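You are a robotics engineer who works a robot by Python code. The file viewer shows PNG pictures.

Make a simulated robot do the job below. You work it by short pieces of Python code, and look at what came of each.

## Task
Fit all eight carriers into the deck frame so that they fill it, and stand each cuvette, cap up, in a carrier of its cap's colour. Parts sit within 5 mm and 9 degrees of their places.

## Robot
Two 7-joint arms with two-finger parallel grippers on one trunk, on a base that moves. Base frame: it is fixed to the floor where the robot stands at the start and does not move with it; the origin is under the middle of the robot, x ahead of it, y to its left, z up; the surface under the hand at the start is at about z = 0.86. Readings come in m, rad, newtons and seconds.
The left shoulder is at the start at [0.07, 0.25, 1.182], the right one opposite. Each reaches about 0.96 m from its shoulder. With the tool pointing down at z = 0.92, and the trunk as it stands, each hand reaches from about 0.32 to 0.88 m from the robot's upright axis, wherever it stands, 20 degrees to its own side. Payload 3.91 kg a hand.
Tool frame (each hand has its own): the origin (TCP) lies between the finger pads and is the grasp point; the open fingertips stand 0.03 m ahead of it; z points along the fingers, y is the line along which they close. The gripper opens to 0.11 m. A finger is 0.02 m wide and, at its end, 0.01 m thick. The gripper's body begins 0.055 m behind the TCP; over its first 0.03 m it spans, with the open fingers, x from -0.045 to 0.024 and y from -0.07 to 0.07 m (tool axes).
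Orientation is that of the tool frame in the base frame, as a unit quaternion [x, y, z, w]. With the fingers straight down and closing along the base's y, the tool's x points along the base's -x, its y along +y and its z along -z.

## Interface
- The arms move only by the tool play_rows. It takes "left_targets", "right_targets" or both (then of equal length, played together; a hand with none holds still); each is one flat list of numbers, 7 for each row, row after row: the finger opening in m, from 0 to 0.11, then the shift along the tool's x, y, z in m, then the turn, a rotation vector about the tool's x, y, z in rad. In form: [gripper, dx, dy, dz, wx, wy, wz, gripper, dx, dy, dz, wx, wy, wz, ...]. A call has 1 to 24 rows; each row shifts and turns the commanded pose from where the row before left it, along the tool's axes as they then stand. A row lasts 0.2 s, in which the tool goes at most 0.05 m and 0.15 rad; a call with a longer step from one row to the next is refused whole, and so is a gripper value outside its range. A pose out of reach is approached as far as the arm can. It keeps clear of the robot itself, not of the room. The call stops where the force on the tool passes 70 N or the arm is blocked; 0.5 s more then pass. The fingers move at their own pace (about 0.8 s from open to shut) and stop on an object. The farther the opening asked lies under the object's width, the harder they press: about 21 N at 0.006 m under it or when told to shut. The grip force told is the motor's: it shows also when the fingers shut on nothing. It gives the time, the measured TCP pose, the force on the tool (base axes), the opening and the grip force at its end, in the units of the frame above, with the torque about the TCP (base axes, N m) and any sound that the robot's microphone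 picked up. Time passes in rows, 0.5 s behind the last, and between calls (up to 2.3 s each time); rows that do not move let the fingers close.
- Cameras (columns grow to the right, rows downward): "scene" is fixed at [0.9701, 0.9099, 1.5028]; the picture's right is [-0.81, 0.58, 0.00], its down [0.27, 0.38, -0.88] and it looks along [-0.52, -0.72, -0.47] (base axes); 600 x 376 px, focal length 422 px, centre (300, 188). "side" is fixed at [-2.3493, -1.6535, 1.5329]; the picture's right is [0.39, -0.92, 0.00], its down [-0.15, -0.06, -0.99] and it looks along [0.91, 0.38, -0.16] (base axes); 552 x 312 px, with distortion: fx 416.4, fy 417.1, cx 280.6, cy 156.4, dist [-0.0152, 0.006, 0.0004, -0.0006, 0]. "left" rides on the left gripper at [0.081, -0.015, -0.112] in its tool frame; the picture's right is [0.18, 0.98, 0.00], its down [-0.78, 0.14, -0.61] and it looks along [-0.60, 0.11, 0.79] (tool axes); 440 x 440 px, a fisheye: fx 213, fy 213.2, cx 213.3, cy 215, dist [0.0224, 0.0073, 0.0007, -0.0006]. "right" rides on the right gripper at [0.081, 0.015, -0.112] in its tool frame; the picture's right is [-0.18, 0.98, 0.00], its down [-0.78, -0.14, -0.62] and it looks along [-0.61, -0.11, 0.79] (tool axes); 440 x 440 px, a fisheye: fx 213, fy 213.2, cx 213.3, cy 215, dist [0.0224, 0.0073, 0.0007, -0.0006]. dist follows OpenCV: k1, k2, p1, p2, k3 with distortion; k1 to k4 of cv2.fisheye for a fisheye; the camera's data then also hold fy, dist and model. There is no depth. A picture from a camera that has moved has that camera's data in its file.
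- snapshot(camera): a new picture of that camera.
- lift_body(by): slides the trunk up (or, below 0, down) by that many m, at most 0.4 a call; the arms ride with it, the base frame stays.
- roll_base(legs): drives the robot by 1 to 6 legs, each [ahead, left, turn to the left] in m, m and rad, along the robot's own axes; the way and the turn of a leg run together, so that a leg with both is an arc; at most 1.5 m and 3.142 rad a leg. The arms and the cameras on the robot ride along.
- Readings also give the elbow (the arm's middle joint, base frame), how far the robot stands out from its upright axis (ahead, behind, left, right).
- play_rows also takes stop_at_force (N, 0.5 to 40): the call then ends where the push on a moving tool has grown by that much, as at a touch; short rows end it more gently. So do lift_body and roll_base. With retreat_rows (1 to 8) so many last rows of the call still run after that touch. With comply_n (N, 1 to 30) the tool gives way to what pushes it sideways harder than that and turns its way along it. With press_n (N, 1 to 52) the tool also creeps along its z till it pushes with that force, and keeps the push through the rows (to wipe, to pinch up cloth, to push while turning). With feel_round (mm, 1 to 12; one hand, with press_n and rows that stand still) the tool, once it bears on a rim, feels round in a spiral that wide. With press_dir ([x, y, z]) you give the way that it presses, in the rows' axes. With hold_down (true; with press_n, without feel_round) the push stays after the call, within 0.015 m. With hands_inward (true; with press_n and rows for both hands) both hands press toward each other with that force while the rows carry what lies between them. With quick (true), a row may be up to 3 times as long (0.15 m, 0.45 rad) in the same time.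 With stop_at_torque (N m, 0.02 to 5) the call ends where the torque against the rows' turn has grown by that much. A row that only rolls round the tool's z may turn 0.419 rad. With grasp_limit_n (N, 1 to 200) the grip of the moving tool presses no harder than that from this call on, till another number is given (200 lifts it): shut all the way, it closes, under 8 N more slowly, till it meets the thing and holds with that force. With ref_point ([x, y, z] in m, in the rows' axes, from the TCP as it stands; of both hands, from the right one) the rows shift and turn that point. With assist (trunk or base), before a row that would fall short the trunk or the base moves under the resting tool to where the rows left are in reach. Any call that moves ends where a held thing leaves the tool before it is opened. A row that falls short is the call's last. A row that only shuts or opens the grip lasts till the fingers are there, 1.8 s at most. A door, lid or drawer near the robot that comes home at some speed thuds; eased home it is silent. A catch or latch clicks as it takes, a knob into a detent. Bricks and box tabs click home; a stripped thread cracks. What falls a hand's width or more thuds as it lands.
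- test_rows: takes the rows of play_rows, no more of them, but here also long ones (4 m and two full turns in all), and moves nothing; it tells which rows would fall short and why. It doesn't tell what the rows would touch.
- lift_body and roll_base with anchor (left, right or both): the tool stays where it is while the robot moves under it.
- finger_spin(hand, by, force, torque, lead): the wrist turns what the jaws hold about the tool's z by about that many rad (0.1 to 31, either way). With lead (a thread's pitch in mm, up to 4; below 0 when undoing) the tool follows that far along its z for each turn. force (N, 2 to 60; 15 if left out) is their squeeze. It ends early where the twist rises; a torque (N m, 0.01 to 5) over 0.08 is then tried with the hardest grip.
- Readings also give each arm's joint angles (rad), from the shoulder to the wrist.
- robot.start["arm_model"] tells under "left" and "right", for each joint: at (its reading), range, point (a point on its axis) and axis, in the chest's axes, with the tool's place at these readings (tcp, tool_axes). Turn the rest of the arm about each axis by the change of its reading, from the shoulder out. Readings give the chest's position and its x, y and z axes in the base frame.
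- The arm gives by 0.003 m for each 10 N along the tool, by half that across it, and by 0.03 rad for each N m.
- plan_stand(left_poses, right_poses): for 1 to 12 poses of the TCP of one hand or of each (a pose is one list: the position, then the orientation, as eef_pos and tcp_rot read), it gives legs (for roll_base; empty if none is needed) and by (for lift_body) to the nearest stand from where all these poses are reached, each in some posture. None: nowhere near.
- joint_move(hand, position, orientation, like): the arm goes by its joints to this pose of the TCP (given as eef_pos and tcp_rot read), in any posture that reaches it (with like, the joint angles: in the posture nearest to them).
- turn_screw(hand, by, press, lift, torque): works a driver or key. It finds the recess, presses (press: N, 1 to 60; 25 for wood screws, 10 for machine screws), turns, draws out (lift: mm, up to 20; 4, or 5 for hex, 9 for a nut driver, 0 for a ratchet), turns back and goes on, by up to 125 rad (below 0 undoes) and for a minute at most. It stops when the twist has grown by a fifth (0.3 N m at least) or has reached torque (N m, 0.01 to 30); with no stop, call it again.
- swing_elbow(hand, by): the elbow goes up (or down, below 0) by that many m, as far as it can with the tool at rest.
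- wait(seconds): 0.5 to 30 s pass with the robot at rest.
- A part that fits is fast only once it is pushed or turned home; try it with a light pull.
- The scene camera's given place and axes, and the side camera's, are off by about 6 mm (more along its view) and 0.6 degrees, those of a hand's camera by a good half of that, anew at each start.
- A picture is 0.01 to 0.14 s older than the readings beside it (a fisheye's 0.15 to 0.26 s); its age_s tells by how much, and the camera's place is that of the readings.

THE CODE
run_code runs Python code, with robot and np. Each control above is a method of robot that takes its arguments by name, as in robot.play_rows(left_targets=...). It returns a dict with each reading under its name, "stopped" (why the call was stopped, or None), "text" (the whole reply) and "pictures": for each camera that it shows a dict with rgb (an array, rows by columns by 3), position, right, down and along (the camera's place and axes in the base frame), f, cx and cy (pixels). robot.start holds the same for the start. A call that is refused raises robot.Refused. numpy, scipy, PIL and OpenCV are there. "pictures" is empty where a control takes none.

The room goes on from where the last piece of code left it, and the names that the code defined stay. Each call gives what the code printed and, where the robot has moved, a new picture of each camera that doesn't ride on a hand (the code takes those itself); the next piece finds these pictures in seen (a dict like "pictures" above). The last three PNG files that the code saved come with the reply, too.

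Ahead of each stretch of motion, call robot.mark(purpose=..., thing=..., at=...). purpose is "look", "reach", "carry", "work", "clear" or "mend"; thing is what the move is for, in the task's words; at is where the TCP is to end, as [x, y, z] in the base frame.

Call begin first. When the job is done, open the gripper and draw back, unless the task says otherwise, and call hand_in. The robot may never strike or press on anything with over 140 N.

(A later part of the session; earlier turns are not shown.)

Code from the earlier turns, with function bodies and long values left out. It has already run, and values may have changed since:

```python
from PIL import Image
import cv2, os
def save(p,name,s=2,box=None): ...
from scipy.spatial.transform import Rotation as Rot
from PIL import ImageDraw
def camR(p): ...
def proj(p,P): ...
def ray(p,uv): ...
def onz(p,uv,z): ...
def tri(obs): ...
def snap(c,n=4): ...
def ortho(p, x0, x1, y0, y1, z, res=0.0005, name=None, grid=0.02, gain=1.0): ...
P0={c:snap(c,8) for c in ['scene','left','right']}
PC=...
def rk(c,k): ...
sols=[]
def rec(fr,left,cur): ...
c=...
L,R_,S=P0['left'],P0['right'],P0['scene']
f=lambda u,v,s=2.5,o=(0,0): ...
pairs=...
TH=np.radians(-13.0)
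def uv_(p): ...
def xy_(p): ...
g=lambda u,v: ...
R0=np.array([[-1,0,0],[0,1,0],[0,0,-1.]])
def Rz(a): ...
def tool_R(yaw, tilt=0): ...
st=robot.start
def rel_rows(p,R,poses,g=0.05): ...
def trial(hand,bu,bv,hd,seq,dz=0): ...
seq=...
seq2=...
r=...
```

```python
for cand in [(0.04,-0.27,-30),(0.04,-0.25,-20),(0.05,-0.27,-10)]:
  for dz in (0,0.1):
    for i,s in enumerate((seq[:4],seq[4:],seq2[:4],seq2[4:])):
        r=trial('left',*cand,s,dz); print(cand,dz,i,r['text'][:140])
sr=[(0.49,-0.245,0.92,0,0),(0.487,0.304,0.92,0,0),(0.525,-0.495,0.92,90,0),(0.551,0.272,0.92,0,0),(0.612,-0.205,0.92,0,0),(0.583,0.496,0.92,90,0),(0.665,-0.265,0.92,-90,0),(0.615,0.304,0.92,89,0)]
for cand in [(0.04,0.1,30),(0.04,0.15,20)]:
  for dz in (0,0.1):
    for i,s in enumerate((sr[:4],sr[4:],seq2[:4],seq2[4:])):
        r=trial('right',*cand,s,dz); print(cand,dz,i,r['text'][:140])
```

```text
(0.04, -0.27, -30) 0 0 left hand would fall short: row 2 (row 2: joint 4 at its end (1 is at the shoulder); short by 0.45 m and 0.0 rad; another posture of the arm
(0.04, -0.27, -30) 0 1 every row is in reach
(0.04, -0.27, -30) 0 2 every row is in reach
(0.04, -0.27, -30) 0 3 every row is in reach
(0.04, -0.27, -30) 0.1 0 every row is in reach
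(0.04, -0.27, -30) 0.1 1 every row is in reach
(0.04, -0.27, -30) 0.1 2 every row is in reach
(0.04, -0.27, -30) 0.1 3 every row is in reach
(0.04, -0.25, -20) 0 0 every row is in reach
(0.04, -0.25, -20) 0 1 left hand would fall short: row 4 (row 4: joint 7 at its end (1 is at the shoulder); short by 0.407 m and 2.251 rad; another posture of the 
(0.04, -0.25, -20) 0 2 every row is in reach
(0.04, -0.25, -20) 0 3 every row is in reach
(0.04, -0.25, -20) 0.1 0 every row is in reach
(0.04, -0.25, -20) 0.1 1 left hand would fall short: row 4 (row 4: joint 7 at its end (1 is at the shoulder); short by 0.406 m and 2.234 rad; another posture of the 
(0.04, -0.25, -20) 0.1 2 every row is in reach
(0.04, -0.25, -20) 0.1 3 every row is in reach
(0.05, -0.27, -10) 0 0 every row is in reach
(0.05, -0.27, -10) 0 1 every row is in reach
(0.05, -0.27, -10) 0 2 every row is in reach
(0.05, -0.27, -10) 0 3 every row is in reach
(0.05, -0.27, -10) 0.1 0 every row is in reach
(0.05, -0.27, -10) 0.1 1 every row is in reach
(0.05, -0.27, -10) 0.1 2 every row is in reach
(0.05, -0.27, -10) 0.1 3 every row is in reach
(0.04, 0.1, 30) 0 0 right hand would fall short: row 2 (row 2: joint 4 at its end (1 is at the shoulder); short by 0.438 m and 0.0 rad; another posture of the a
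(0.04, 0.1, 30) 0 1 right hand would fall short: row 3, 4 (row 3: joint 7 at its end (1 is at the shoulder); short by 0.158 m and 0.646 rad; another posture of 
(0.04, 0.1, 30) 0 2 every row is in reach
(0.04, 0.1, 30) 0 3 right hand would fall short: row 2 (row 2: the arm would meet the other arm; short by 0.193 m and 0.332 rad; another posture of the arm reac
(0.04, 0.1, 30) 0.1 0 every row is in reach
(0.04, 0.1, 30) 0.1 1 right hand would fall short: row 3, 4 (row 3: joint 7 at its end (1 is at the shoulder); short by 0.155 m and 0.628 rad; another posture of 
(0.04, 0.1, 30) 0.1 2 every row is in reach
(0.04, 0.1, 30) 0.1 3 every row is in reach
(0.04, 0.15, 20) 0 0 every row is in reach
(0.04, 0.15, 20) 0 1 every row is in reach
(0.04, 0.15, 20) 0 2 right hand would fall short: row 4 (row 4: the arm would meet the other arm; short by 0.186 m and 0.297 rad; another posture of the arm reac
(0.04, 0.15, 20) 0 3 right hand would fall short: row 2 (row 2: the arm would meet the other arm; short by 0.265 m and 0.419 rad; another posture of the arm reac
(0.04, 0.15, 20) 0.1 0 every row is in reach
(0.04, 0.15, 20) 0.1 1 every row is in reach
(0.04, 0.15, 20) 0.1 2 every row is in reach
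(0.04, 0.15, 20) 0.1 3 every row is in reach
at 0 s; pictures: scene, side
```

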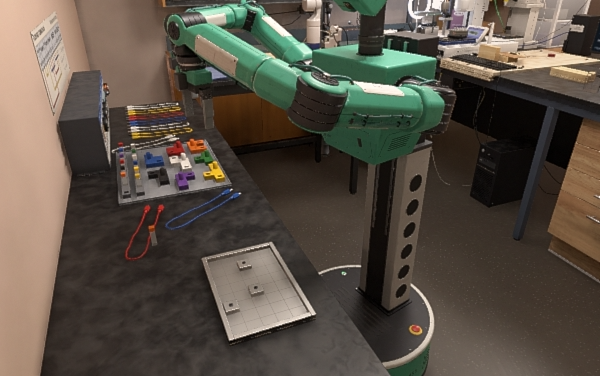

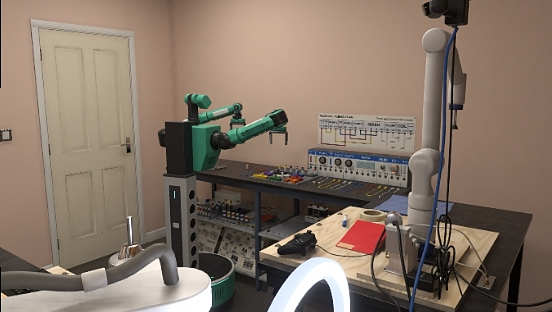

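```python
b=xy_([0.04,-0.27]); th=TH+np.radians(-14)
V=np.array([[np.sin(th),-(1-np.cos(th))],[1-np.cos(th),np.sin(th)]])/th
al=np.linalg.solve(V,b); print(al,th)
robot.mark(purpose='reach',thing='red carrier',at=[float(x) for x in xy_([0.58,-0.495,0.917])])
r=robot.roll_base(legs=[[float(al[0]),float(al[1]),float(th)]])
print(r['text'])
last=r
P1={c:snap(c,8) for c in ['left','right']}
save(P1['left'],'a.png',2.5);save(P1['right'],'b.png',2.5)
print(robot.snapshot(camera='left')['text'])
```

```text
[ 0.0427 -0.2722] -0.47123889803846897
time: 2.6
left_eef_pos: [0.4629, -0.5863, 1.191]
left_tcp_rot: [0.23, 0.973, 0.001, 0.0]
left_ft_force: [-0.1, -0.2, 0.7]
left_ft_torque: [0.0, -0.01, 0.01]
left_finger_gap: 0.1103
left_gripper_force: 0.1
left_joint angles: [1.785, 0.106, -1.326, 1.365, -1.41, 1.871, -1.833]
left_elbow: [0.5107, -0.2348, 1.2704]
right_eef_pos: [0.1627, -0.8904, 1.1533]
right_tcp_rot: [0.23, 0.973, 0.001, -0.001]
right_ft_force: [0.2, 0.7, 0.0]
right_ft_torque: [0.0, -0.02, -0.01]
right_finger_gap: 0.1099
right_gripper_force: 0.1
right_joint angles: [-0.052, 1.976, 0.225, 1.976, 2.005, -1.555, 0.459]
right_elbow: [-0.2094, -0.8631, 1.3402]
trunk travel left (down, up): [-0.617, 0.323]
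robot x, y, heading: [-0.0192, -0.2699, -0.464]
stands out: [0.622, 0.29, 0.347, 0.701]
chest position: [-0.0196, -0.2754, 1.1824]
chest axes: [[0.8939, -0.4482, -0.0034], [0.4482, 0.8939, 0.0014], [0.0024, -0.0028, 1.0]]
taken
at 3 s; pictures: scene, side, a.png, b.png
```

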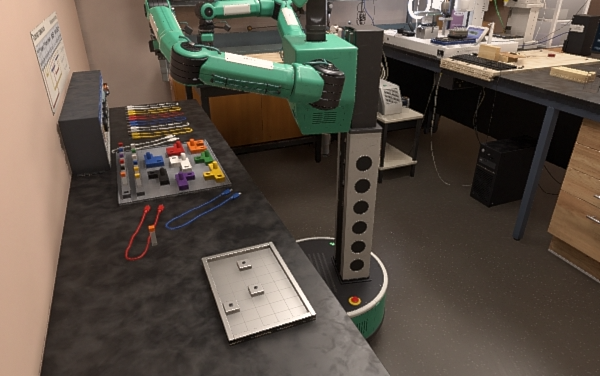

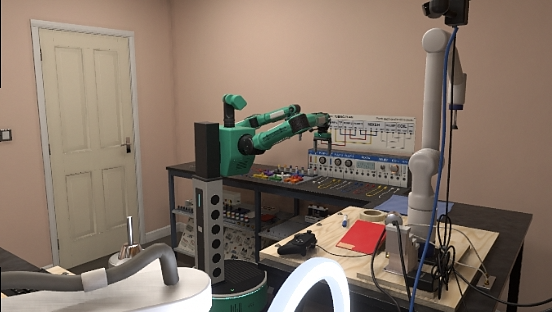

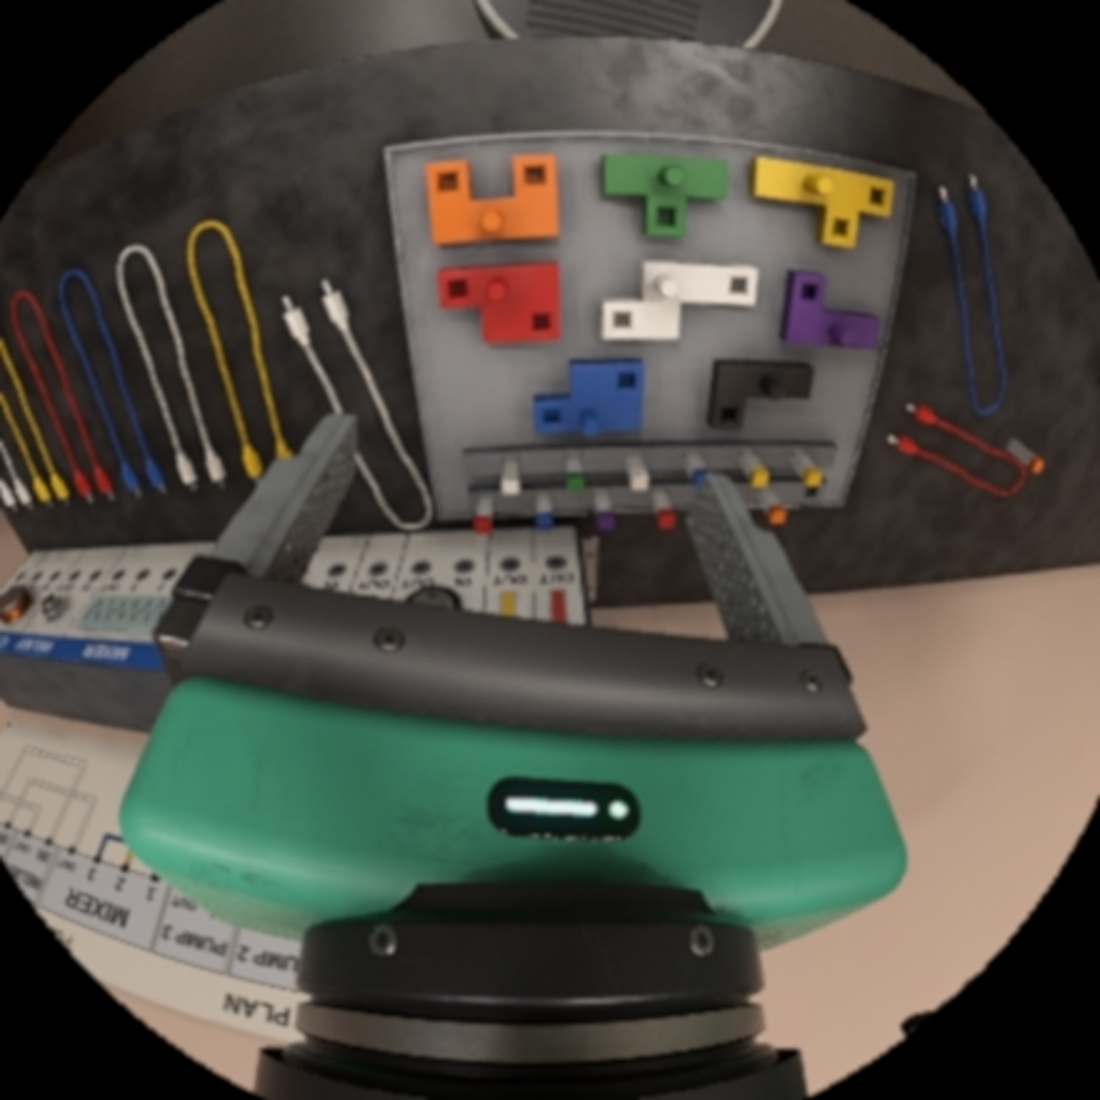

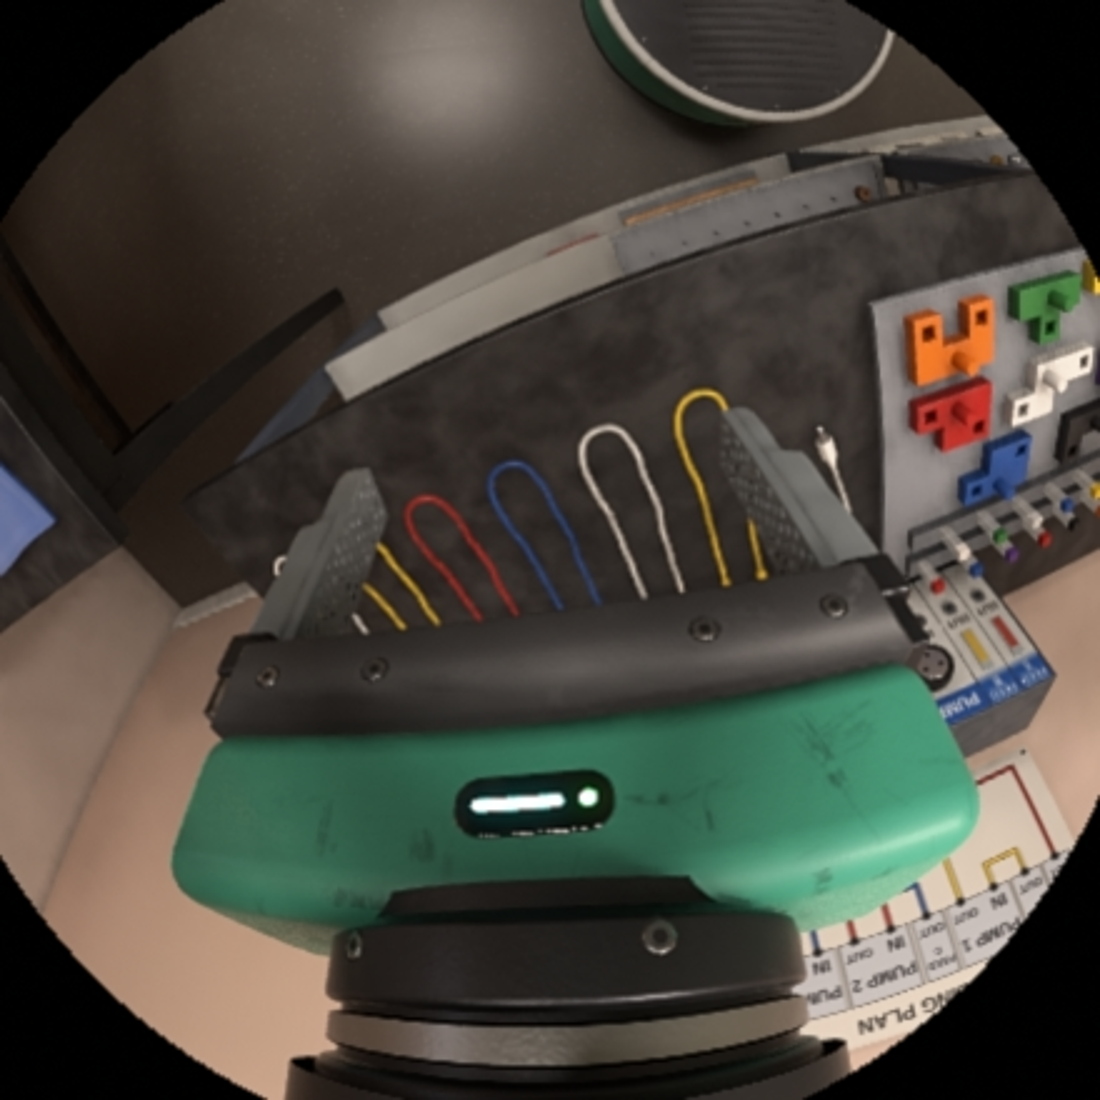

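```python
from scipy.optimize import least_squares
from scipy.ndimage import map_coordinates, gaussian_filter1d
G=dict(pitch=0.032,ins=0.001,hh=0.0075,rk=0.008,hk=0.021,t=0.018,ztray=0.882)
def piece_pts(name,n=4):
    """rows: cell coords(2), inset vec(2), hole vec(2), tangent(2), outward normal(2), kind"""
    cells,holes=PC[name]; out=[]
    for c in cells:
        for d in [(1,0),(-1,0),(0,1),(0,-1)]:
            t=(-d[1],d[0])
            if (c[0]+d[0],c[1]+d[1]) not in cells:
                for s in np.linspace(-0.36,0.36,n+2):
                    out.append([c[0]+.5*d[0]+s*t[0],c[1]+.5*d[1]+s*t[1],-d[0],-d[1],0,0,*t,*d,0])
            if c in holes:
                for s in np.linspace(-0.6,0.6,n):
                    out.append([c[0],c[1],0,0,d[0]+s*t[0],d[1]+s*t[1],*t,-d[0],-d[1],1])
    return np.array(out,float)
PP={n:piece_pts(n) for n in PC}
def z3(a): return np.c_[a,np.zeros(len(a))]
def local_pts(A,G=G): return z3(A[:,0:2]*G['pitch']+A[:,2:4]*G['ins']+A[:,4:6]*G['hh'])
def hit_box(C,P,c,Rb,half):
    o=(C-c)@Rb; d=(P-C)@Rb
    d=np.where(abs(d)<1e-12,1e-12,d)
    t1=(-half-o)/d;t2=(half-o)/d
    tn=np.minimum(t1,t2).max(1);tf=np.maximum(t1,t2).min(1)
    return (tn<tf)&(tn<1)&(tf>0)
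def find_edges(p,P,T,rng=3,minc=6):
    a=proj(p,P);t=proj(p,P+T*1e-4)-a;t/=np.linalg.norm(t,axis=1,keepdims=True);n=np.c_[-t[:,1],t[:,0]]
    s=np.arange(-rng-1,rng+1.01,0.25)
    if 'flt' not in p: p['flt']=p['rgb'].astype(np.float32)
    prof=0
    for k in (-0.8,0,0.8):
        q=(a[:,None]+s[None,:,None]*n[:,None]+k*t[:,None]).astype(np.float32)
        prof=prof+cv2.remap(p['flt'],q[...,0],q[...,1],cv2.INTER_CUBIC)/3
    gr=np.linalg.norm(gaussian_filter1d(prof,2.2,axis=1,order=1,mode='nearest'),axis=2)*4
    pk=(gr[:,1:-1]>=gr[:,:-2])&(gr[:,1:-1]>gr[:,2:])&(abs(s[1:-1])<=rng)
    sc=np.where(pk,gr[:,1:-1]*np.exp(-0.5*(s[1:-1]/rng)**2),0)
    i=sc.argmax(1)+1;j=np.arange(len(a))
    y0,y1,y2=gr[j,i-1],gr[j,i],gr[j,i+1]
    off=s[i]+0.25*0.5*(y0-y2)/np.minimum(y0-2*y1+y2,-1e-9)
    ok=(sc.max(1)>0)&(y1>minc)&(np.hypot(a[:,0]-p['cx'],a[:,1]-p['cy'])<238)&(a.min(1)>5)&(a.max(1)<434)
    return a+np.where(ok,off,0)[:,None]*n,n,ok,y1
# nominal hand-eye from the start readings
def tool_of(r,h): 
    return np.array(r[h+'_eef_pos']),Rot.from_quat(r[h+'_tcp_rot']).as_matrix()
for h in ('left','right'):
    for r_,P in ((st,P0),(last,P1)):
        p,R=tool_of(r_,h); print(h,R.T@(P[h]['position']-p),(camR(P[h])@R).ravel())
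print(last['left_tcp_rot'],last['left_eef_pos'])
```

```text
left [ 0.0809 -0.0156 -0.1125] [ 0.1769  0.9843  0.0016 -0.7763  0.1406 -0.6145 -0.6049  0.1075  0.7889]
left [ 0.0804 -0.0134 -0.1138] [ 0.1765  0.9843  0.0007 -0.7766  0.1398 -0.6144 -0.6048  0.1079  0.789 ]
right [ 0.0803  0.0127 -0.1145] [-0.1785  0.9839 -0.0002 -0.7745 -0.1406 -0.6168 -0.607  -0.11    0.7871]
right [ 0.0808  0.0134 -0.1128] [-0.1774  0.9841  0.0008 -0.7759 -0.1393 -0.6154 -0.6055 -0.1098  0.7882]
[0.23, 0.973, 0.001, 0.0] [0.4629, -0.5863, 1.191]
at 3 s; pictures: none, as the robot has not moved
```

```python
for P in (P0,P1):
    print(P['left']['position'],P['left']['right'],P['left']['along'],'|',camR(P['left'])@(P['right']['position']-P['left']['position']))
def orthn(M):
    U,_,Vt=np.linalg.svd(M);return U@Vt
def adj(p,d):
    """d: rot(3), shift(3) in camera axes"""
    Rc=orthn(camR(p)); q=dict(p)
    Rn=Rot.from_rotvec(d[:3]).as_matrix().T@Rc
    q['position']=p['position']+Rc.T@d[3:]; q['right'],q['down'],q['along']=Rn
    return q
pose={'yellow':(0.491,-0.245),'green':(0.498,-0.363),'orange':(0.527,-0.492),'red':(0.575,-0.493),'white':(0.580,-0.365),'purple':(0.613,-0.205),'blue':(0.697,-0.426),'black':(0.665,-0.265)}
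pose={n:np.array([*xy_(v),TH]) for n,v in pose.items()}
def piece_obs(p,name,c,Rp,occ=(),rng=3,G=G,minside=3.0):
    A=PP[name];P=local_pts(A,G)@Rp.T+c;T=z3(A[:,6:8])@Rp.T;N=z3(A[:,8:10])@Rp.T;C=p['position']
    e,n,ok,w=find_edges(p,P,T,rng)
    facing=((C-P)*N).sum(1)>0
    sw=abs(((proj(p,P-Rp[:,2]*G['t'])-proj(p,P))*n).sum(1))
    ok&=~(facing&(sw>0.4)&(sw<minside)&(A[:,10]==0))
    ok&=~hit_box(C,P,c+Rp[:,2]*G['hk']/2,Rp,np.array([G['rk']+.002,G['rk']+.002,G['hk']/2+.001]))
    for o in occ: ok&=~hit_box(C,P,*o)
    return A[ok],e[ok],n[ok]
views=[(P0['left'],0,['yellow','purple','black','white']),(P0['right'],1,[n for n in PC if n!='purple']),(P1['left'],0,list(PC)),(P1['right'],1,['orange','red','blue','green','white'])]
for v in views: v[0]['flt']=v[0]['rgb'].astype(np.float32)
names=list(PC)
x=np.r_[np.zeros(12),np.zeros(6*len(views)),np.concatenate([pose[n] for n in names]),G['pitch'],G['ins'],G['hh'],G['ztray']]
def unpack(x):
    cams=[adj(v[0],x[6*v[1]:6*v[1]+6]+x[12+6*i:18+6*i]) for i,v in enumerate(views)]
    o=12+6*len(views); ps={n:x[o+3*i:o+3*i+3] for i,n in enumerate(names)}
    g=dict(G);g['pitch'],g['ins'],g['hh'],g['ztray']=x[-4:]
    return cams,ps,g
for it in range(4):
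    cams,ps,g=unpack(x)
    obs=[(i,n,*piece_obs(cams[i],n,np.r_[ps[n][:2],g['ztray']],Rz(ps[n][2]),G=g,rng=2.5 if it<2 else 1.5)) for i,v in enumerate(views) for n in v[2]]
    def res(x):
        cams,ps,g=unpack(x)
        r=[((proj(cams[i],local_pts(A,g)@Rz(ps[n][2]).T+np.r_[ps[n][:2],g['ztray']])-e)*nn).sum(1)/0.3 for i,n,A,e,nn in obs]
        return np.r_[np.concatenate(r),x[:12]/np.tile([.005]*3+[.003]*3,2),x[12:12+6*len(views)]/np.tile([.001]*3+[.0007]*3,len(views))]
    s=least_squares(res,x,loss='soft_l1',x_scale=0.001);x=s.x
    print(len(s.fun),np.median(abs(s.fun))*.3)
cams,ps,g=unpack(x);print(g);print(x[:36].reshape(-1,6))
for n in names: print(n,uv_(ps[n][:2]),np.degrees(ps[n][2]))
```

```text
[ 0.4938 -0.0793  1.3047] [-0.1789  0.9839 -0.    ] [ 0.6063  0.1103 -0.7875] | [-0.3492 -0.179  -0.092 ]
[ 0.385  -0.5625  1.3048] [0.2829 0.9592 0.0013] [ 0.5895 -0.1728 -0.7891] | [-0.3502 -0.1792 -0.0912]
1767 0.13522379493536504
1790 0.10663618017839806
1785 0.10545043382664449
1785 0.10483288206157332
{'pitch': np.float64(0.03185532088223125), 'ins': np.float64(0.0003868558304610261), 'hh': np.float64(0.006829560866338029), 'rk': 0.008, 'hk': 0.021, 't': 0.018, 'ztray': np.float64(0.8824735570485801)}
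[[-0.0041  0.0037 -0.002  -0.0001 -0.0015 -0.001 ]
 [-0.0002  0.0024  0.006  -0.0005  0.0015  0.001 ]
 [-0.0003 -0.0007  0.0005 -0.0001 -0.0001  0.0001]
 [ 0.     -0.0002 -0.0008  0.0001 -0.0002  0.0007]
 [ 0.0001  0.0009 -0.0006  0.0001  0.0001 -0.0001]
 [-0.      0.0003  0.0012 -0.0001  0.0003 -0.0006]]
yellow [ 0.4928 -0.244 ] -13.53905080914787
green [ 0.4971 -0.3619] -13.421696810639295
orange [ 0.5278 -0.4916] -13.529537686430608
red [ 0.5804 -0.4923] -13.400941881253232
white [ 0.582  -0.3638] -13.495730288825827
purple [ 0.6152 -0.204 ] -13.722240384273173
blue [ 0.6976 -0.4239] -13.715755270713819
black [ 0.6672 -0.2646] -13.307807929773215
at 3 s; pictures: none, as the robot has not moved
```

```python
TH=np.radians(-13.5)
pose={n:ps[n].copy() for n in names}; HE=x[:6].copy(); HER=x[6:12].copy(); G['ztray']=0.8822
# nominal camera in tool frame
CR=orthn(np.array([[0.1775,0.9841,0],[-0.7758,0.1400,-0.6152],[-0.6055,0.1092,0.7883]])); CP=np.array([0.0808,-0.0147,-0.1124])
def tool_from_cam(p):
    R=orthn(camR(p)).T@CR
    return p['position']-R@CP,R
def TR(yaw,tilt=0): return tool_R(TH+np.radians(yaw),np.radians(tilt))
p_a,R_a=tool_of(last,'left');p_b,R_b=tool_from_cam(P1['left'])
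cmd=[(p_a+p_b)/2,orthn(R_a+R_b),0.11]
LOG=[]
def rows_of(path):
    p,R,_=cmd;out=[]
    for q,Q,g in path:
        out+=[g]+list(R.T@(q-p))+list(Rot.from_matrix(R.T@Q).as_rotvec());p,R=q,Q
    return [float(v) for v in out]
def play(path,quiet=False,**kw):
    global last
    r=robot.play_rows(left_targets=rows_of(path),**kw); last=r
    cmd[:]=[np.array(path[-1][0]),np.array(path[-1][1]),path[-1][2]]
    p,R=tool_of(r,'left')
    dr=Rot.from_matrix(R@cmd[1].T).as_rotvec()
    LOG.append((cmd[0].copy(),cmd[1].copy(),r))
    known={'stopped','text','time','pictures','trunk travel left (down, up)','robot x, y, heading','stands out','chest position','chest axes'}|{h+k for h in('left_','right_') for k in('eef_pos','tcp_rot','ft_force','ft_torque','finger_gap','gripper_force','joint angles','elbow')}
    ex={k:v for k,v in r.items() if k not in known}
    print('t',r['time'],'uv',uv_(p),'err mm',np.round(uv_(p-cmd[0])*1e3,1),'mrad',np.round(uv_(dr)*1e3,0),'F',r['left_ft_force'],'gap',r['left_finger_gap'],r['left_gripper_force'],r['stopped'] or '',ex or '')
    if r['stopped']: cmd[0],cmd[1]=p,R
    return r
def prof(n,a=0.25,b=None):
    b=a if b is None else b
    t=(np.arange(n*20)+.5)/(n*20); v=np.minimum(1,np.minimum(t/max(a,1e-6),(1-t)/max(b,1e-6)))
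    c=np.cumsum(v);return (c/c[-1])[19::20]
def curve(pts,rad=0.04):
    pts=[np.array(p,float) for p in pts];out=[pts[0]]
    for i in range(1,len(pts)-1):
        a,b,c=pts[i-1:i+2];la,lc=np.linalg.norm(a-b),np.linalg.norm(c-b)
        A=b+(a-b)/la*min(rad,la*(1 if i==1 else .5));C=b+(c-b)/lc*min(rad,lc*(1 if i==len(pts)-2 else .5))
        out+=[(1-t)**2*A+2*t*(1-t)*b+t*t*C for t in np.linspace(0,1,20)]
    out=np.array(out+[pts[-1]]);s=np.r_[0,np.cumsum(np.linalg.norm(np.diff(out,axis=0),axis=1)+1e-12)]
    return lambda t:np.array([np.interp(t*s[-1],s,out[:,k]) for k in range(3)])
def plan(pts,R1=None,g=None,rad=0.04,vmax=0.049,win=(0,1),a=0.25,b=None,start=None,dyaw=None,gwin=(0,0.7),nmin=2):
    p0,Ra,g0=start or cmd; R1=Ra if R1 is None else R1; g=g0 if g is None else g
    cv=curve([p0]+list(pts),rad)
    y0=np.arctan2(-Ra[0,1],Ra[1,1]);y1=np.arctan2(-R1[0,1],R1[1,1]);dy=(y1-y0+np.pi)%(2*np.pi)-np.pi
    if dyaw is not None: dy+=2*np.pi*round((np.radians(dyaw)-dy)/(2*np.pi))
    w=Rot.from_matrix((Rz(dy)@Ra).T@R1).as_rotvec()
    for n in range(nmin,80):
        path=[]
        for t in prof(n,a,b):
            k=np.clip((t-win[0])/(win[1]-win[0]),0,1); kg=np.clip((t-gwin[0])/(gwin[1]-gwin[0]),0,1)
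            path.append((cv(t),Rz(dy*k)@Ra@Rot.from_rotvec(w*k).as_matrix(),g if (abs(g-g0)<0.03 and kg>0) else g0+(g-g0)*kg))
        full=[(p0,Ra,g0)]+path
        if all(np.linalg.norm(B[0]-A[0])<=vmax and Rot.from_matrix(A[1].T@B[1]).magnitude()<=0.148 for A,B in zip(full,full[1:])): return path
    raise Exception('no plan')
VIEWS=[]
def look(tag,n=6):
    p=snap('left',n);p['tag']=tag;p['cmd']=(cmd[0].copy(),cmd[1].copy());p['read']=tool_of(last,'left');p['gap']=last['left_finger_gap'];p['flt']=p['rgb'].astype(np.float32)
    q,R=tool_from_cam(p)
    print(' cam-cmd',np.round(uv_(q-cmd[0])*1e3,1),np.round(uv_(Rot.from_matrix(R@cmd[1].T).as_rotvec())*1e3,1))
    VIEWS.append(p);return p
def mark(purpose,thing,at): robot.mark(purpose=purpose,thing=thing,at=[float(v) for v in at])
tgt=np.r_[pose['red'][:2],0.955]
mark('reach','red carrier',np.r_[tgt[:2],0.917])
pa=plan([tgt],TR(0),0.04,a=0.3,b=0.4);print(len(pa))
play(pa)
v=look('red hover');save(v,'a.png',2.5)
print(last['left_joint angles'],last['left_elbow'],last['chest position'],last['pictures'].keys())
```

```text
8
t 5.2 uv [ 0.584  -0.4864  0.9563] err mm [-0.7  0.8  1.3] mrad [ 4.  2. -1.] F [0.1, -0.5, 0.8] gap 0.0397 0.0  {"left joints allow a turn about the tool's z of": [1.396, -4.538]}
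 cam-cmd [-0.1 -0.2  1.6] [ 3.7 -0.4 -0.2]
[1.55, 0.094, -1.63, 1.436, -1.587, 1.508, -1.573] [0.5162, -0.2432, 1.172] [-0.0192, -0.2751, 1.1816] dict_keys([])
at 5 s; pictures: scene, side, a.png
```

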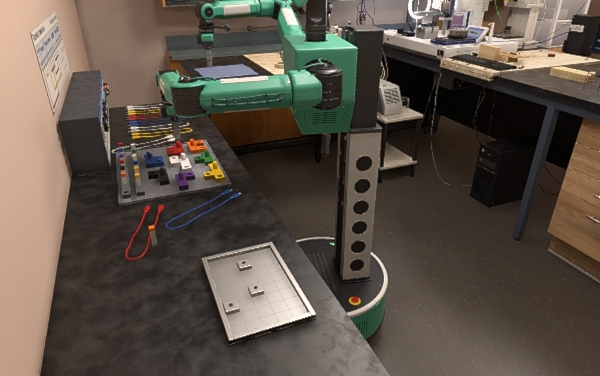

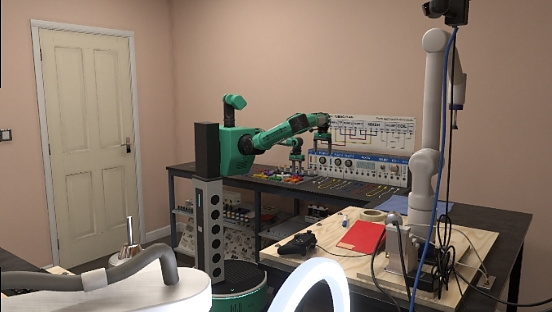

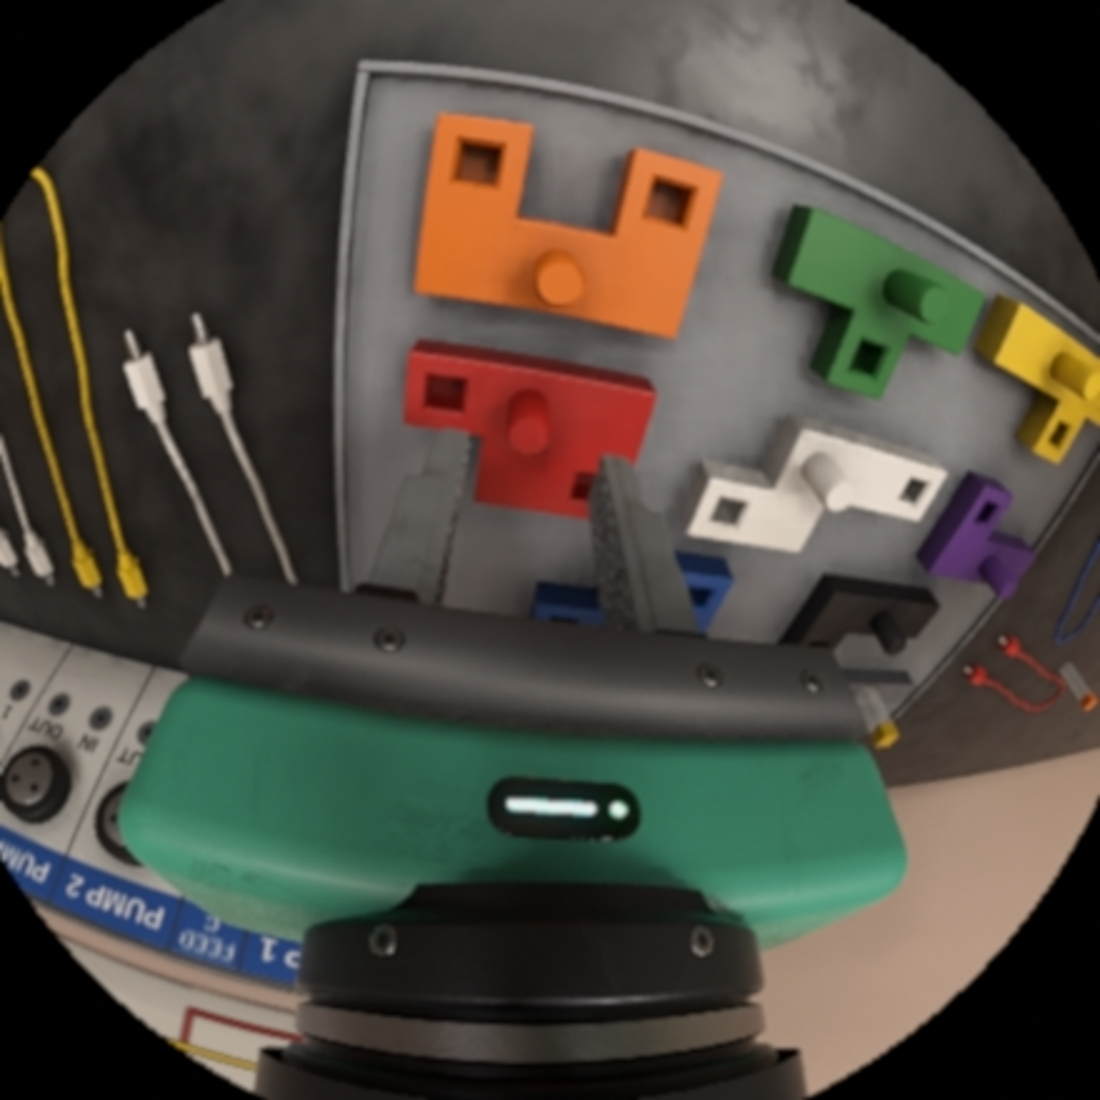

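```python
def hand_occ(p):
    if 'gap' not in p: return []
    q,R=tool_from_cam(p);g=p['gap']/2
    o=[(q+R@np.array([0,s*(g+0.005),-0.012]),R,np.array([.0135,.009,.046])) for s in (1,-1)]
    o+=[(q+R@np.array([0,s*(g+0.009),-0.024]),R,np.array([.0135,.013,.036])) for s in (1,-1)]
    return o+[(q+R@np.array([-0.03,0,-0.075]),R,np.array([.057,.075,.024]))]
def knob_occ(ps,skip,z): return [(np.r_[ps[n][:2],z+G['hk']/2],np.eye(3),np.array([.009,.009,G['hk']/2+.001])) for n in ps if n!=skip]
views.append((v,0,['orange','red','green','white','purple','yellow']))
x=np.r_[x[:36],np.zeros(6),x[36:]]
for it in range(4):
    cams,ps,g=unpack(x)
    obs=[(i,n,*piece_obs(cams[i],n,np.r_[ps[n][:2],g['ztray']],Rz(ps[n][2]),occ=hand_occ(w[0])+knob_occ(ps,n,g['ztray']),G=g,rng=3 if it<2 else 1.5)) for i,w in enumerate(views) for n in w[2]]
    s=least_squares(res,x,loss='soft_l1',x_scale=0.001);x=s.x
    print(len(s.fun),np.median(abs(s.fun))*.3)
cams,ps,g=unpack(x);print(g);print(x[:42].reshape(-1,6))
for n in names: print(n,uv_(ps[n][:2]),np.degrees(ps[n][2]))
def overlay(p,name,box,s,lines=(),pts=(),gain=1):
    a=p['rgb'] if gain==1 else (255*(p['rgb']/255.)**(1/gain)).astype(np.uint8)
    im=Image.fromarray(a).crop(box);im=im.resize((int(im.width*s),int(im.height*s)),Image.BICUBIC);d=ImageDraw.Draw(im)
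    tr=lambda P:(proj(p,P)-box[:2]+.5)*s-.5
    for P,c in lines: d.line([tuple(q) for q in tr(np.array(P))],fill=c)
    for P,c in pts:
        for q in tr(np.atleast_2d(P)): d.ellipse([q[0]-1,q[1]-1,q[0]+1,q[1]+1],fill=c)
    if name: im.save(name)
    return im
def circ(c,r,R=np.eye(3)): 
    a=np.linspace(0,2*np.pi,25);return c+np.c_[r*np.cos(a),r*np.sin(a),0*a]@R.T
def finger_lines(p0,gap):
    q,R=tool_from_cam(p0)
    return [([q+R@np.array([xx,s*gap/2,zz]) for xx,zz in [(.01,-.05),(.01,.03),(-.01,.03),(-.01,-.05)]],'cyan') for s in(1,-1)]
ln=finger_lines(v,0.0397)
pt=[(local_pts(PP[n],g)@Rz(ps[n][2]).T+np.r_[ps[n][:2],g['ztray']],'cyan') for n in ['red','white','green','orange']]+[(circ(np.r_[ps[n][:2],g['ztray']+0.022],0.007),'blue') for n in ['red','white','green','orange']]
overlay(cams[-1],'a.png',(140,80,400,270),5,ln,pt)
overlay(cams[2],'b.png',(80,150,340,270),5,finger_lines(P1['left'],0.11))
```

```text
2250 0.12321081322858417
2246 0.12448907650436739
2241 0.12226246329054902
2241 0.12194484197000005
{'pitch': np.float64(0.0319363929833844), 'ins': np.float64(0.0004521047637123645), 'hh': np.float64(0.006857824316034417), 'rk': 0.008, 'hk': 0.021, 't': 0.018, 'ztray': np.float64(0.8814480538601376)}
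[[-0.0022  0.0015 -0.0025  0.      0.0005  0.0005]
 [-0.0003  0.0015  0.006  -0.0014  0.0027  0.0017]
 [-0.0003 -0.      0.0007 -0.0003 -0.0006  0.0005]
 [ 0.0001 -0.0003 -0.0009  0.0004 -0.0003  0.001 ]
 [ 0.      0.0015 -0.0007 -0.0003  0.0002 -0.0005]
 [-0.0001  0.0003  0.0014 -0.0005  0.0004 -0.0007]
 [ 0.0002 -0.0012 -0.0001  0.0008  0.0003  0.    ]]
yellow [ 0.4966 -0.2403] -13.540761355761221
green [ 0.502  -0.3581] -13.839302267166643
orange [ 0.5338 -0.4882] -13.575838875000269
red [ 0.5867 -0.4885] -13.541720893068852
white [ 0.587  -0.3595] -13.51428100265111
purple [ 0.619  -0.1991] -13.728207974807328
blue [ 0.7035 -0.4189] -13.72496506600662
black [ 0.6715 -0.2594] -13.332119561143923
at 5 s; pictures: a.png, b.png
```

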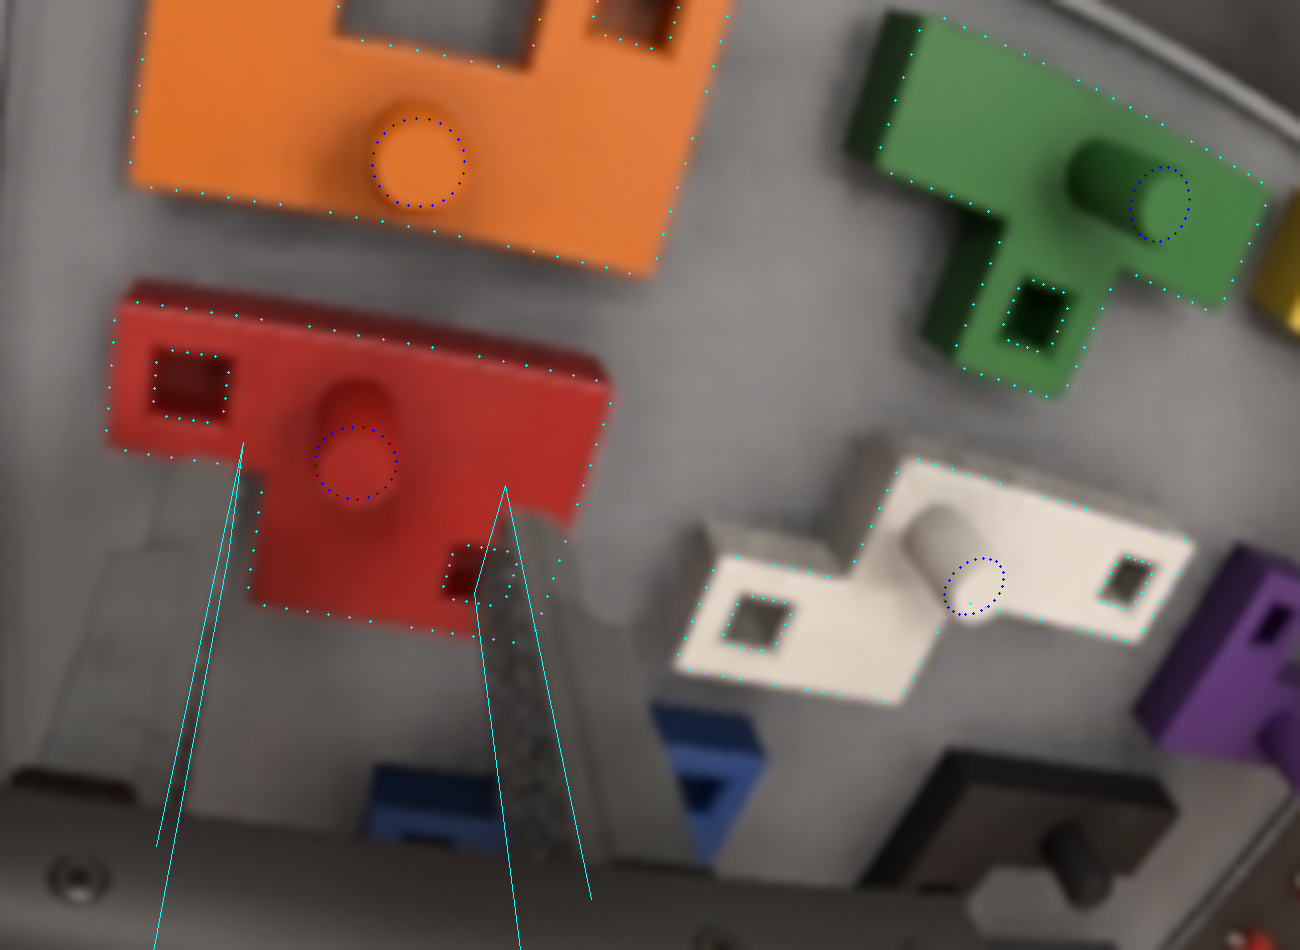

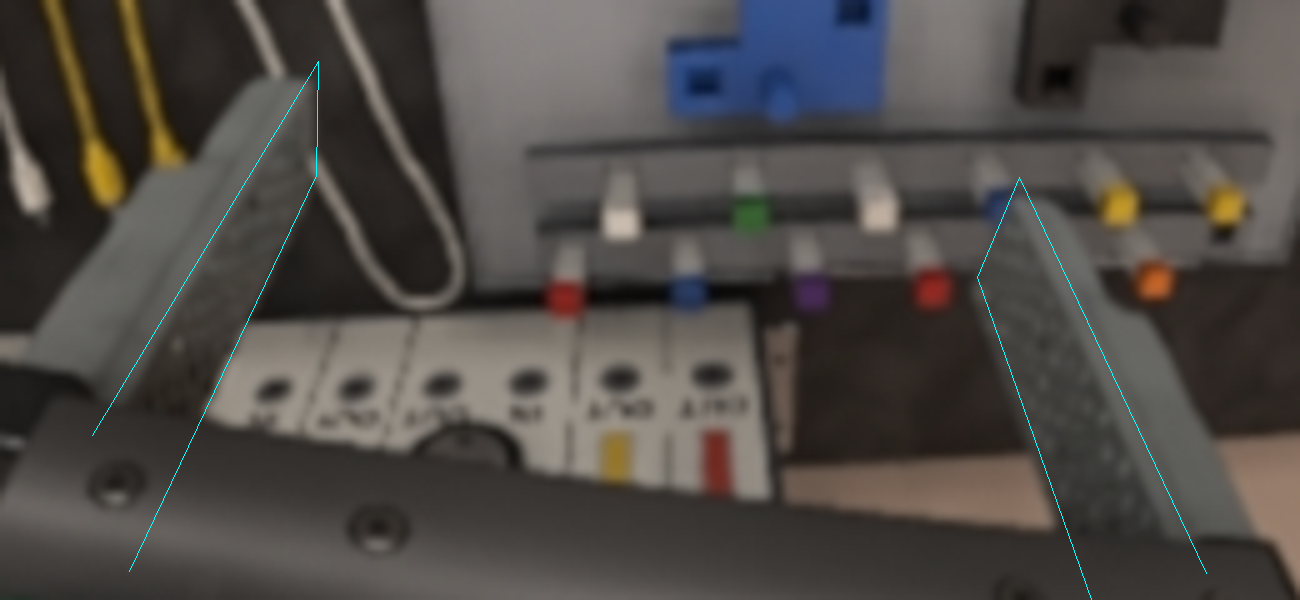

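```python
G.update(pitch=0.032,ins=0.0005,hh=0.0069,rk=0.007,hk=0.023,t=0.017,ztray=g['ztray'])
pose={n:ps[n].copy() for n in names}
for n in names: pose[n][:2]+=xy_([-0.002,0])
HE=x[:6].copy(); HE[3:]+=CR@np.array([0.002,0,0])
def cam_at(p,q,R,he=None):
    c=dict(p);c['position']=q+R@CP;c['right'],c['down'],c['along']=CR@R.T
    return adj(c,HE if he is None else he)
def prior_pose(p):
    q,R=tool_from_cam(p)
    if 'read' in p: return (q+p['read'][0])/2,orthn(R+p['read'][1])
    return q,R
def RV(w): return Rot.from_rotvec(w).as_matrix()
intray=list(names)
def loc_tray(p,use=None):
    q0,R0_=prior_pose(p);d=np.zeros(6);use=use or intray
    for it in range(4):
        c=cam_at(p,q0+d[:3],RV(d[3:])@R0_)
        ob=[(n,*piece_obs(c,n,np.r_[pose[n][:2],G['ztray']],Rz(pose[n][2]),occ=hand_occ(p)+p.get('occ',[])+knob_occ({m:pose[m] for m in intray},n,G['ztray']),rng=3 if it<2 else 1.5)) for n in use]
        def rs(d):
            c=cam_at(p,q0+d[:3],RV(d[3:])@R0_)
            return np.r_[np.concatenate([((proj(c,local_pts(A)@Rz(pose[n][2]).T+np.r_[pose[n][:2],G['ztray']])-e)*nn).sum(1)/0.3 for n,A,e,nn in ob]),d/np.r_[[.001]*3,[.0005]*3]]
        s=least_squares(rs,d,loss='soft_l1',x_scale=.001);d=s.x
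    p['q'],p['R']=q0+d[:3],RV(d[3:])@R0_;p['tray']=list(use)
    print(' loc',len(s.fun),round(np.median(abs(s.fun))*.3,2),'d',np.round(uv_(d[:3])*1e3,1),np.round(uv_(d[3:])*1e3,1),'vs cmd',np.round(uv_(p['q']-p['cmd'][0])*1e3,1))
    return p['q'],p['R']
def grab(p,n,lift=0.025):
    t=np.r_[pose[n][:2],G['ztray']+0.033]-p['q']+cmd[0]
    pa=plan([np.r_[t[:2],cmd[0][2]-0.015],t],vmax=0.02,a=0.3,b=0.5,rad=0.005)
    e=pa[-1];pa+=[e,(e[0],e[1],0.0),(e[0],e[1],0.0)]
    play(pa)
    if lift:
        play(plan([e[0]+[0,0,lift]],vmax=0.02))
loc_tray(v)
grab(v,'red',0)
v2=look('red gripped');save(v2,'a.png',4,(100,60,340,280))
```

```text
loc 485 0.15 d [0.5 0.1 0.3] [-1.1 -0.2 -0.3] vs cmd [0.1 0.4 1.7]
t 7.0 uv [ 0.5831 -0.4867  0.9145] err mm [-1.5  2.2  1.8] mrad [ 5.  5. -1.] F [0.5, 0.7, 0.9] gap 0.0151 21.0  {'left_mean force': [-0.12, 0.53, 1.04], 'right_mean force': [-0.11, 0.03, -0.08], "left joints allow a turn about the tool's z of": [1.396, -4.538]}
 cam-cmd [-0.6  0.6  1.2] [ 5.   1.5 -1.8]
at 7 s; pictures: scene, side, a.png
```

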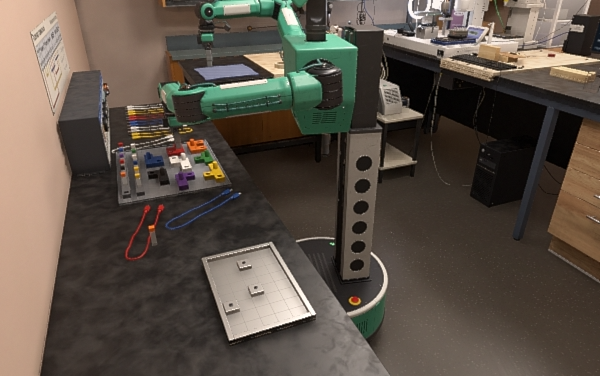

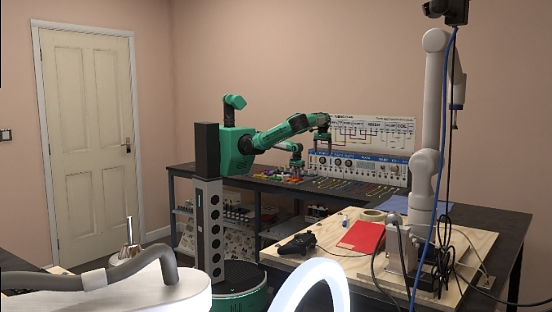

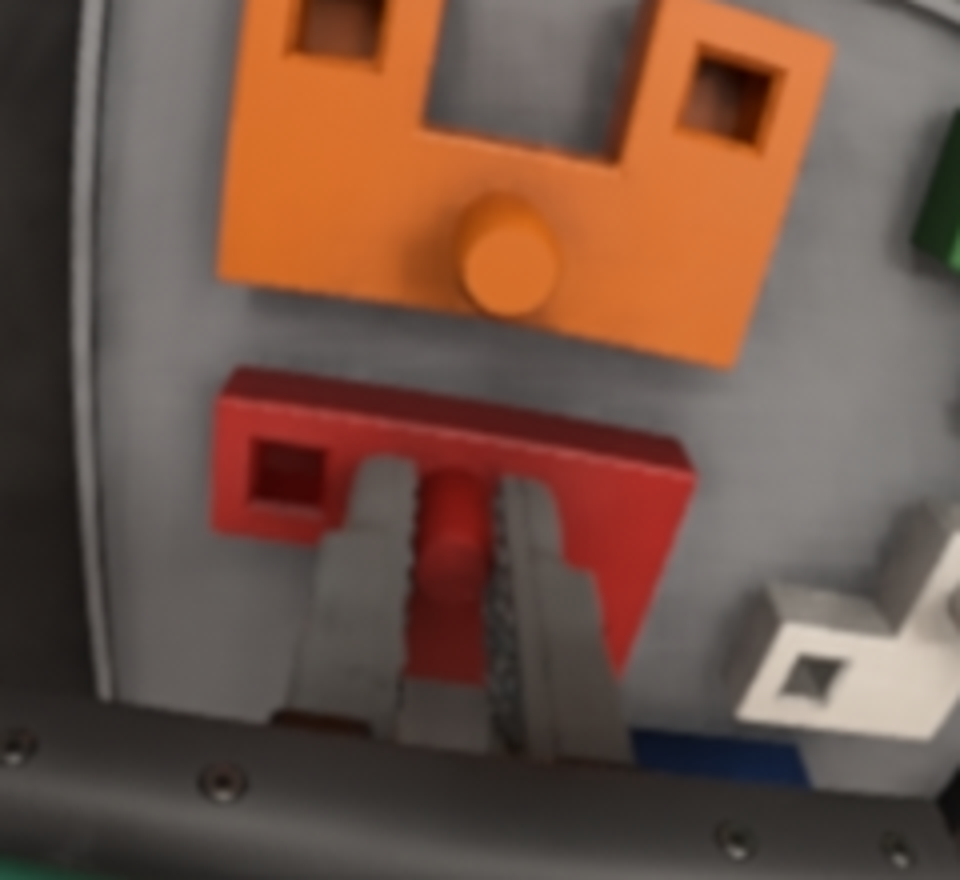

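```python
def fit_held(p,n,h0,sig=(.002,.002,.001,.02,.02,.03)):
    """piece pose (c,R) in the tool frame"""
    c=cam_at(p,np.zeros(3),np.eye(3));pp=dict(p);pp['position']=CP;pp['right'],pp['down'],pp['along']=CR
    occ=hand_occ(pp);d=np.zeros(6)
    for it in range(4):
        A,e,nn=piece_obs(c,n,h0[0]+d[:3],RV(d[3:])@h0[1],occ=occ,rng=3.5 if it<2 else 1.5)
        s=least_squares(lambda d:np.r_[((proj(c,local_pts(A)@(RV(d[3:])@h0[1]).T+h0[0]+d[:3])-e)*nn).sum(1)/0.4,d/np.array(sig)],d,loss='soft_l1',x_scale=.001);d=s.x
    print(' held',len(A),round(np.median(abs(s.fun))*.4,2),'c',np.round((h0[0]+d[:3])*1e3,2),'change',np.round(d*1e3,1))
    return h0[0]+d[:3],RV(d[3:])@h0[1]
def after_grab(n):
    p=look(n+' gripped') if VIEWS[-1]['tag']!=n+' gripped' else VIEWS[-1]
    if n in intray: intray.remove(n)
    q,R=loc_tray(p) if intray else prior_pose(p)
    h=(R.T@(np.r_[pose[n][:2],G['ztray']]-q),R.T@Rz(pose[n][2]))
    return fit_held(p,n,h,sig=(.002,.002,.0002,.001,.001,.03))
held=after_grab('red')
# frame from the three dots
dl=[f(787,379),f(855,423),f(838,484)]; ds=[f(615,651,4,(90,100)),f(662,750,4,(90,100)),f(563,820,4,(90,100))]
Lc=cam_at(P0['left'],*tool_from_cam(P0['left']))
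for a,b in zip(dl,ds):
    X,e=tri([(Lc,a),(S,b)]);print(uv_(X),e,uv_(onz(Lc,a,0.876)))
def cellpos(c,z): return np.r_[FR[:2],0]+Rz(FR[2])@np.array([(c[0]-2)*.032,(c[1]-3.5)*.032,z])
FR=np.r_[xy_([0.549,0.385]),TH]
SOL=sols[0]
def tool_for(n,h,z,off=(0,0)):
    k,o=SOL[n];Rp=Rz(FR[2]+k*np.pi/2);R=Rp@h[1].T
    return cellpos(o,z)+Rz(FR[2])@np.r_[off,0]-R@h[0],R
t,Rt=tool_for('red',held,0.92)
mid=xy_([0.61,-0.03,0.975])
pa=plan([np.r_[cmd[0][:2],0.975],mid,np.r_[t[:2],0.975],t],Rt,win=(0.08,0.92),a=0.12,b=0.15);print(len(pa),uv_(t))
print(robot.test_rows(left_targets=rows_of(pa[1::2]+pa[-1:]))['text'])
```

```text
loc 350 0.15 d [0.6 0.3 1.2] [-0.6 -0.6 -0.3] vs cmd [-0.4  1.7  2.7]
 held 42 0.14 c [-0.88 -0.64 33.96] change [-0.3  0.8  0.  -0.1  0.1  2.8]
[0.5481 0.3092 0.8748] [array([-0.6,  0.6]), array([ 0.8, -0.1])] [0.546  0.3089 0.876 ]
[0.5476 0.4047 0.8752] [array([-0.6,  0.6]), array([ 1. , -0.2])] [0.5454 0.4046 0.876 ]
[0.6115 0.4375 0.8751] [array([-0.5,  0.5]), array([ 1. , -0.1])] [0.6093 0.4371 0.876 ]
25 [0.5165 0.4642 0.954 ]
every row is in reach
at 7 s; pictures: scene, side
```

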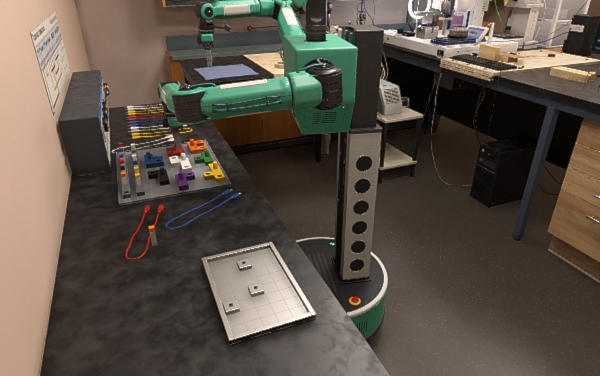

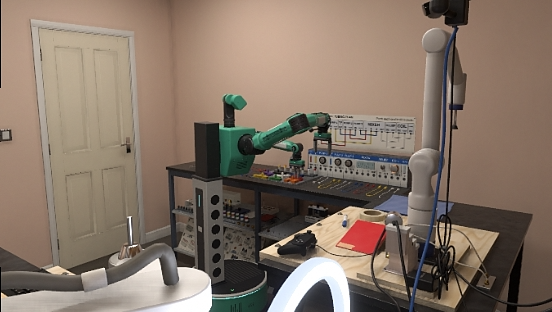

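```python
FR=np.r_[xy_([0.546,0.3886]),TH]
t,Rt=tool_for('red',held,0.915)
pa=plan([np.r_[cmd[0][:2],0.975],mid,t],Rt,win=(0.08,0.92),a=0.12,b=0.17);print(len(pa))
mark('carry','red carrier',tool_for('red',held,0.882)[0])
play(pa)
print(last['left_joint angles'],last['left_elbow'],last['chest position'])
v=look('red over frame');held=fit_held(v,'red',held)
save(v,'a.png',2.5)
c=cam_at(v,*prior_pose(v))
ortho(c,0.47,0.77,0.06,0.44,0.876,0.0003,'b.png',gain=1.2);
```

```text
25
Traceback (most recent call last):
  File "code15", line 6, in <module>
    play(pa)
    ~~~~^^^^
  File "code11", line 20, in play
    r=robot.play_rows(left_targets=rows_of(path),**kw); last=r
Refused: targets must be a list of 7 to 168 entries
at 7 s; pictures: none, as the robot has not moved
```

```python
def plan24(pts,R1=None,g=None,**kw):
    for a,b in [(0.18,0.22),(0.15,0.18),(0.12,0.15),(0.10,0.13),(0.085,0.11)]:
        pa=plan(pts,R1,g,a=a,b=b,vmax=0.0498,**kw)
        if len(pa)<=24: return pa
    return plan(pts,R1,g,a=0.12,b=0.15,vmax=0.0498,**kw)
pa=plan24([np.r_[cmd[0][:2],0.975],mid,t],Rt,win=(0.08,0.92));print(len(pa))
play(pa)
print(last['left_joint angles'],last['left_elbow'],last['chest position'])
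v=look('red over frame');held=fit_held(v,'red',held)
save(v,'a.png',2.5)
c=cam_at(v,*prior_pose(v))
ortho(c,0.47,0.77,0.06,0.44,0.876,0.0003,'b.png',gain=1.2);
```

```text
24
t 12.9 uv [0.5107 0.467  0.9521] err mm [-2.8 -0.8  3.1] mrad [ 2. -2.  3.] F [-1.1, -0.5, -0.4] gap 0.0151 21.2  {"left joints allow a turn about the tool's z of": [1.047, -4.712]}
[1.583, 1.871, -1.681, 1.398, -1.557, 1.473, -1.813] [0.2383, 0.3126, 1.1783] [-0.0192, -0.2716, 1.1821]
 cam-cmd [ 0.1 -0.1  3.2] [ 1.7 -3.6  2.7]
 held 43 0.14 c [-0.76 -0.52 33.75] change [  0.1   0.1  -0.2 -20.2  -5.3  -8.3]
at 13 s; pictures: scene, side, a.png, b.png
```

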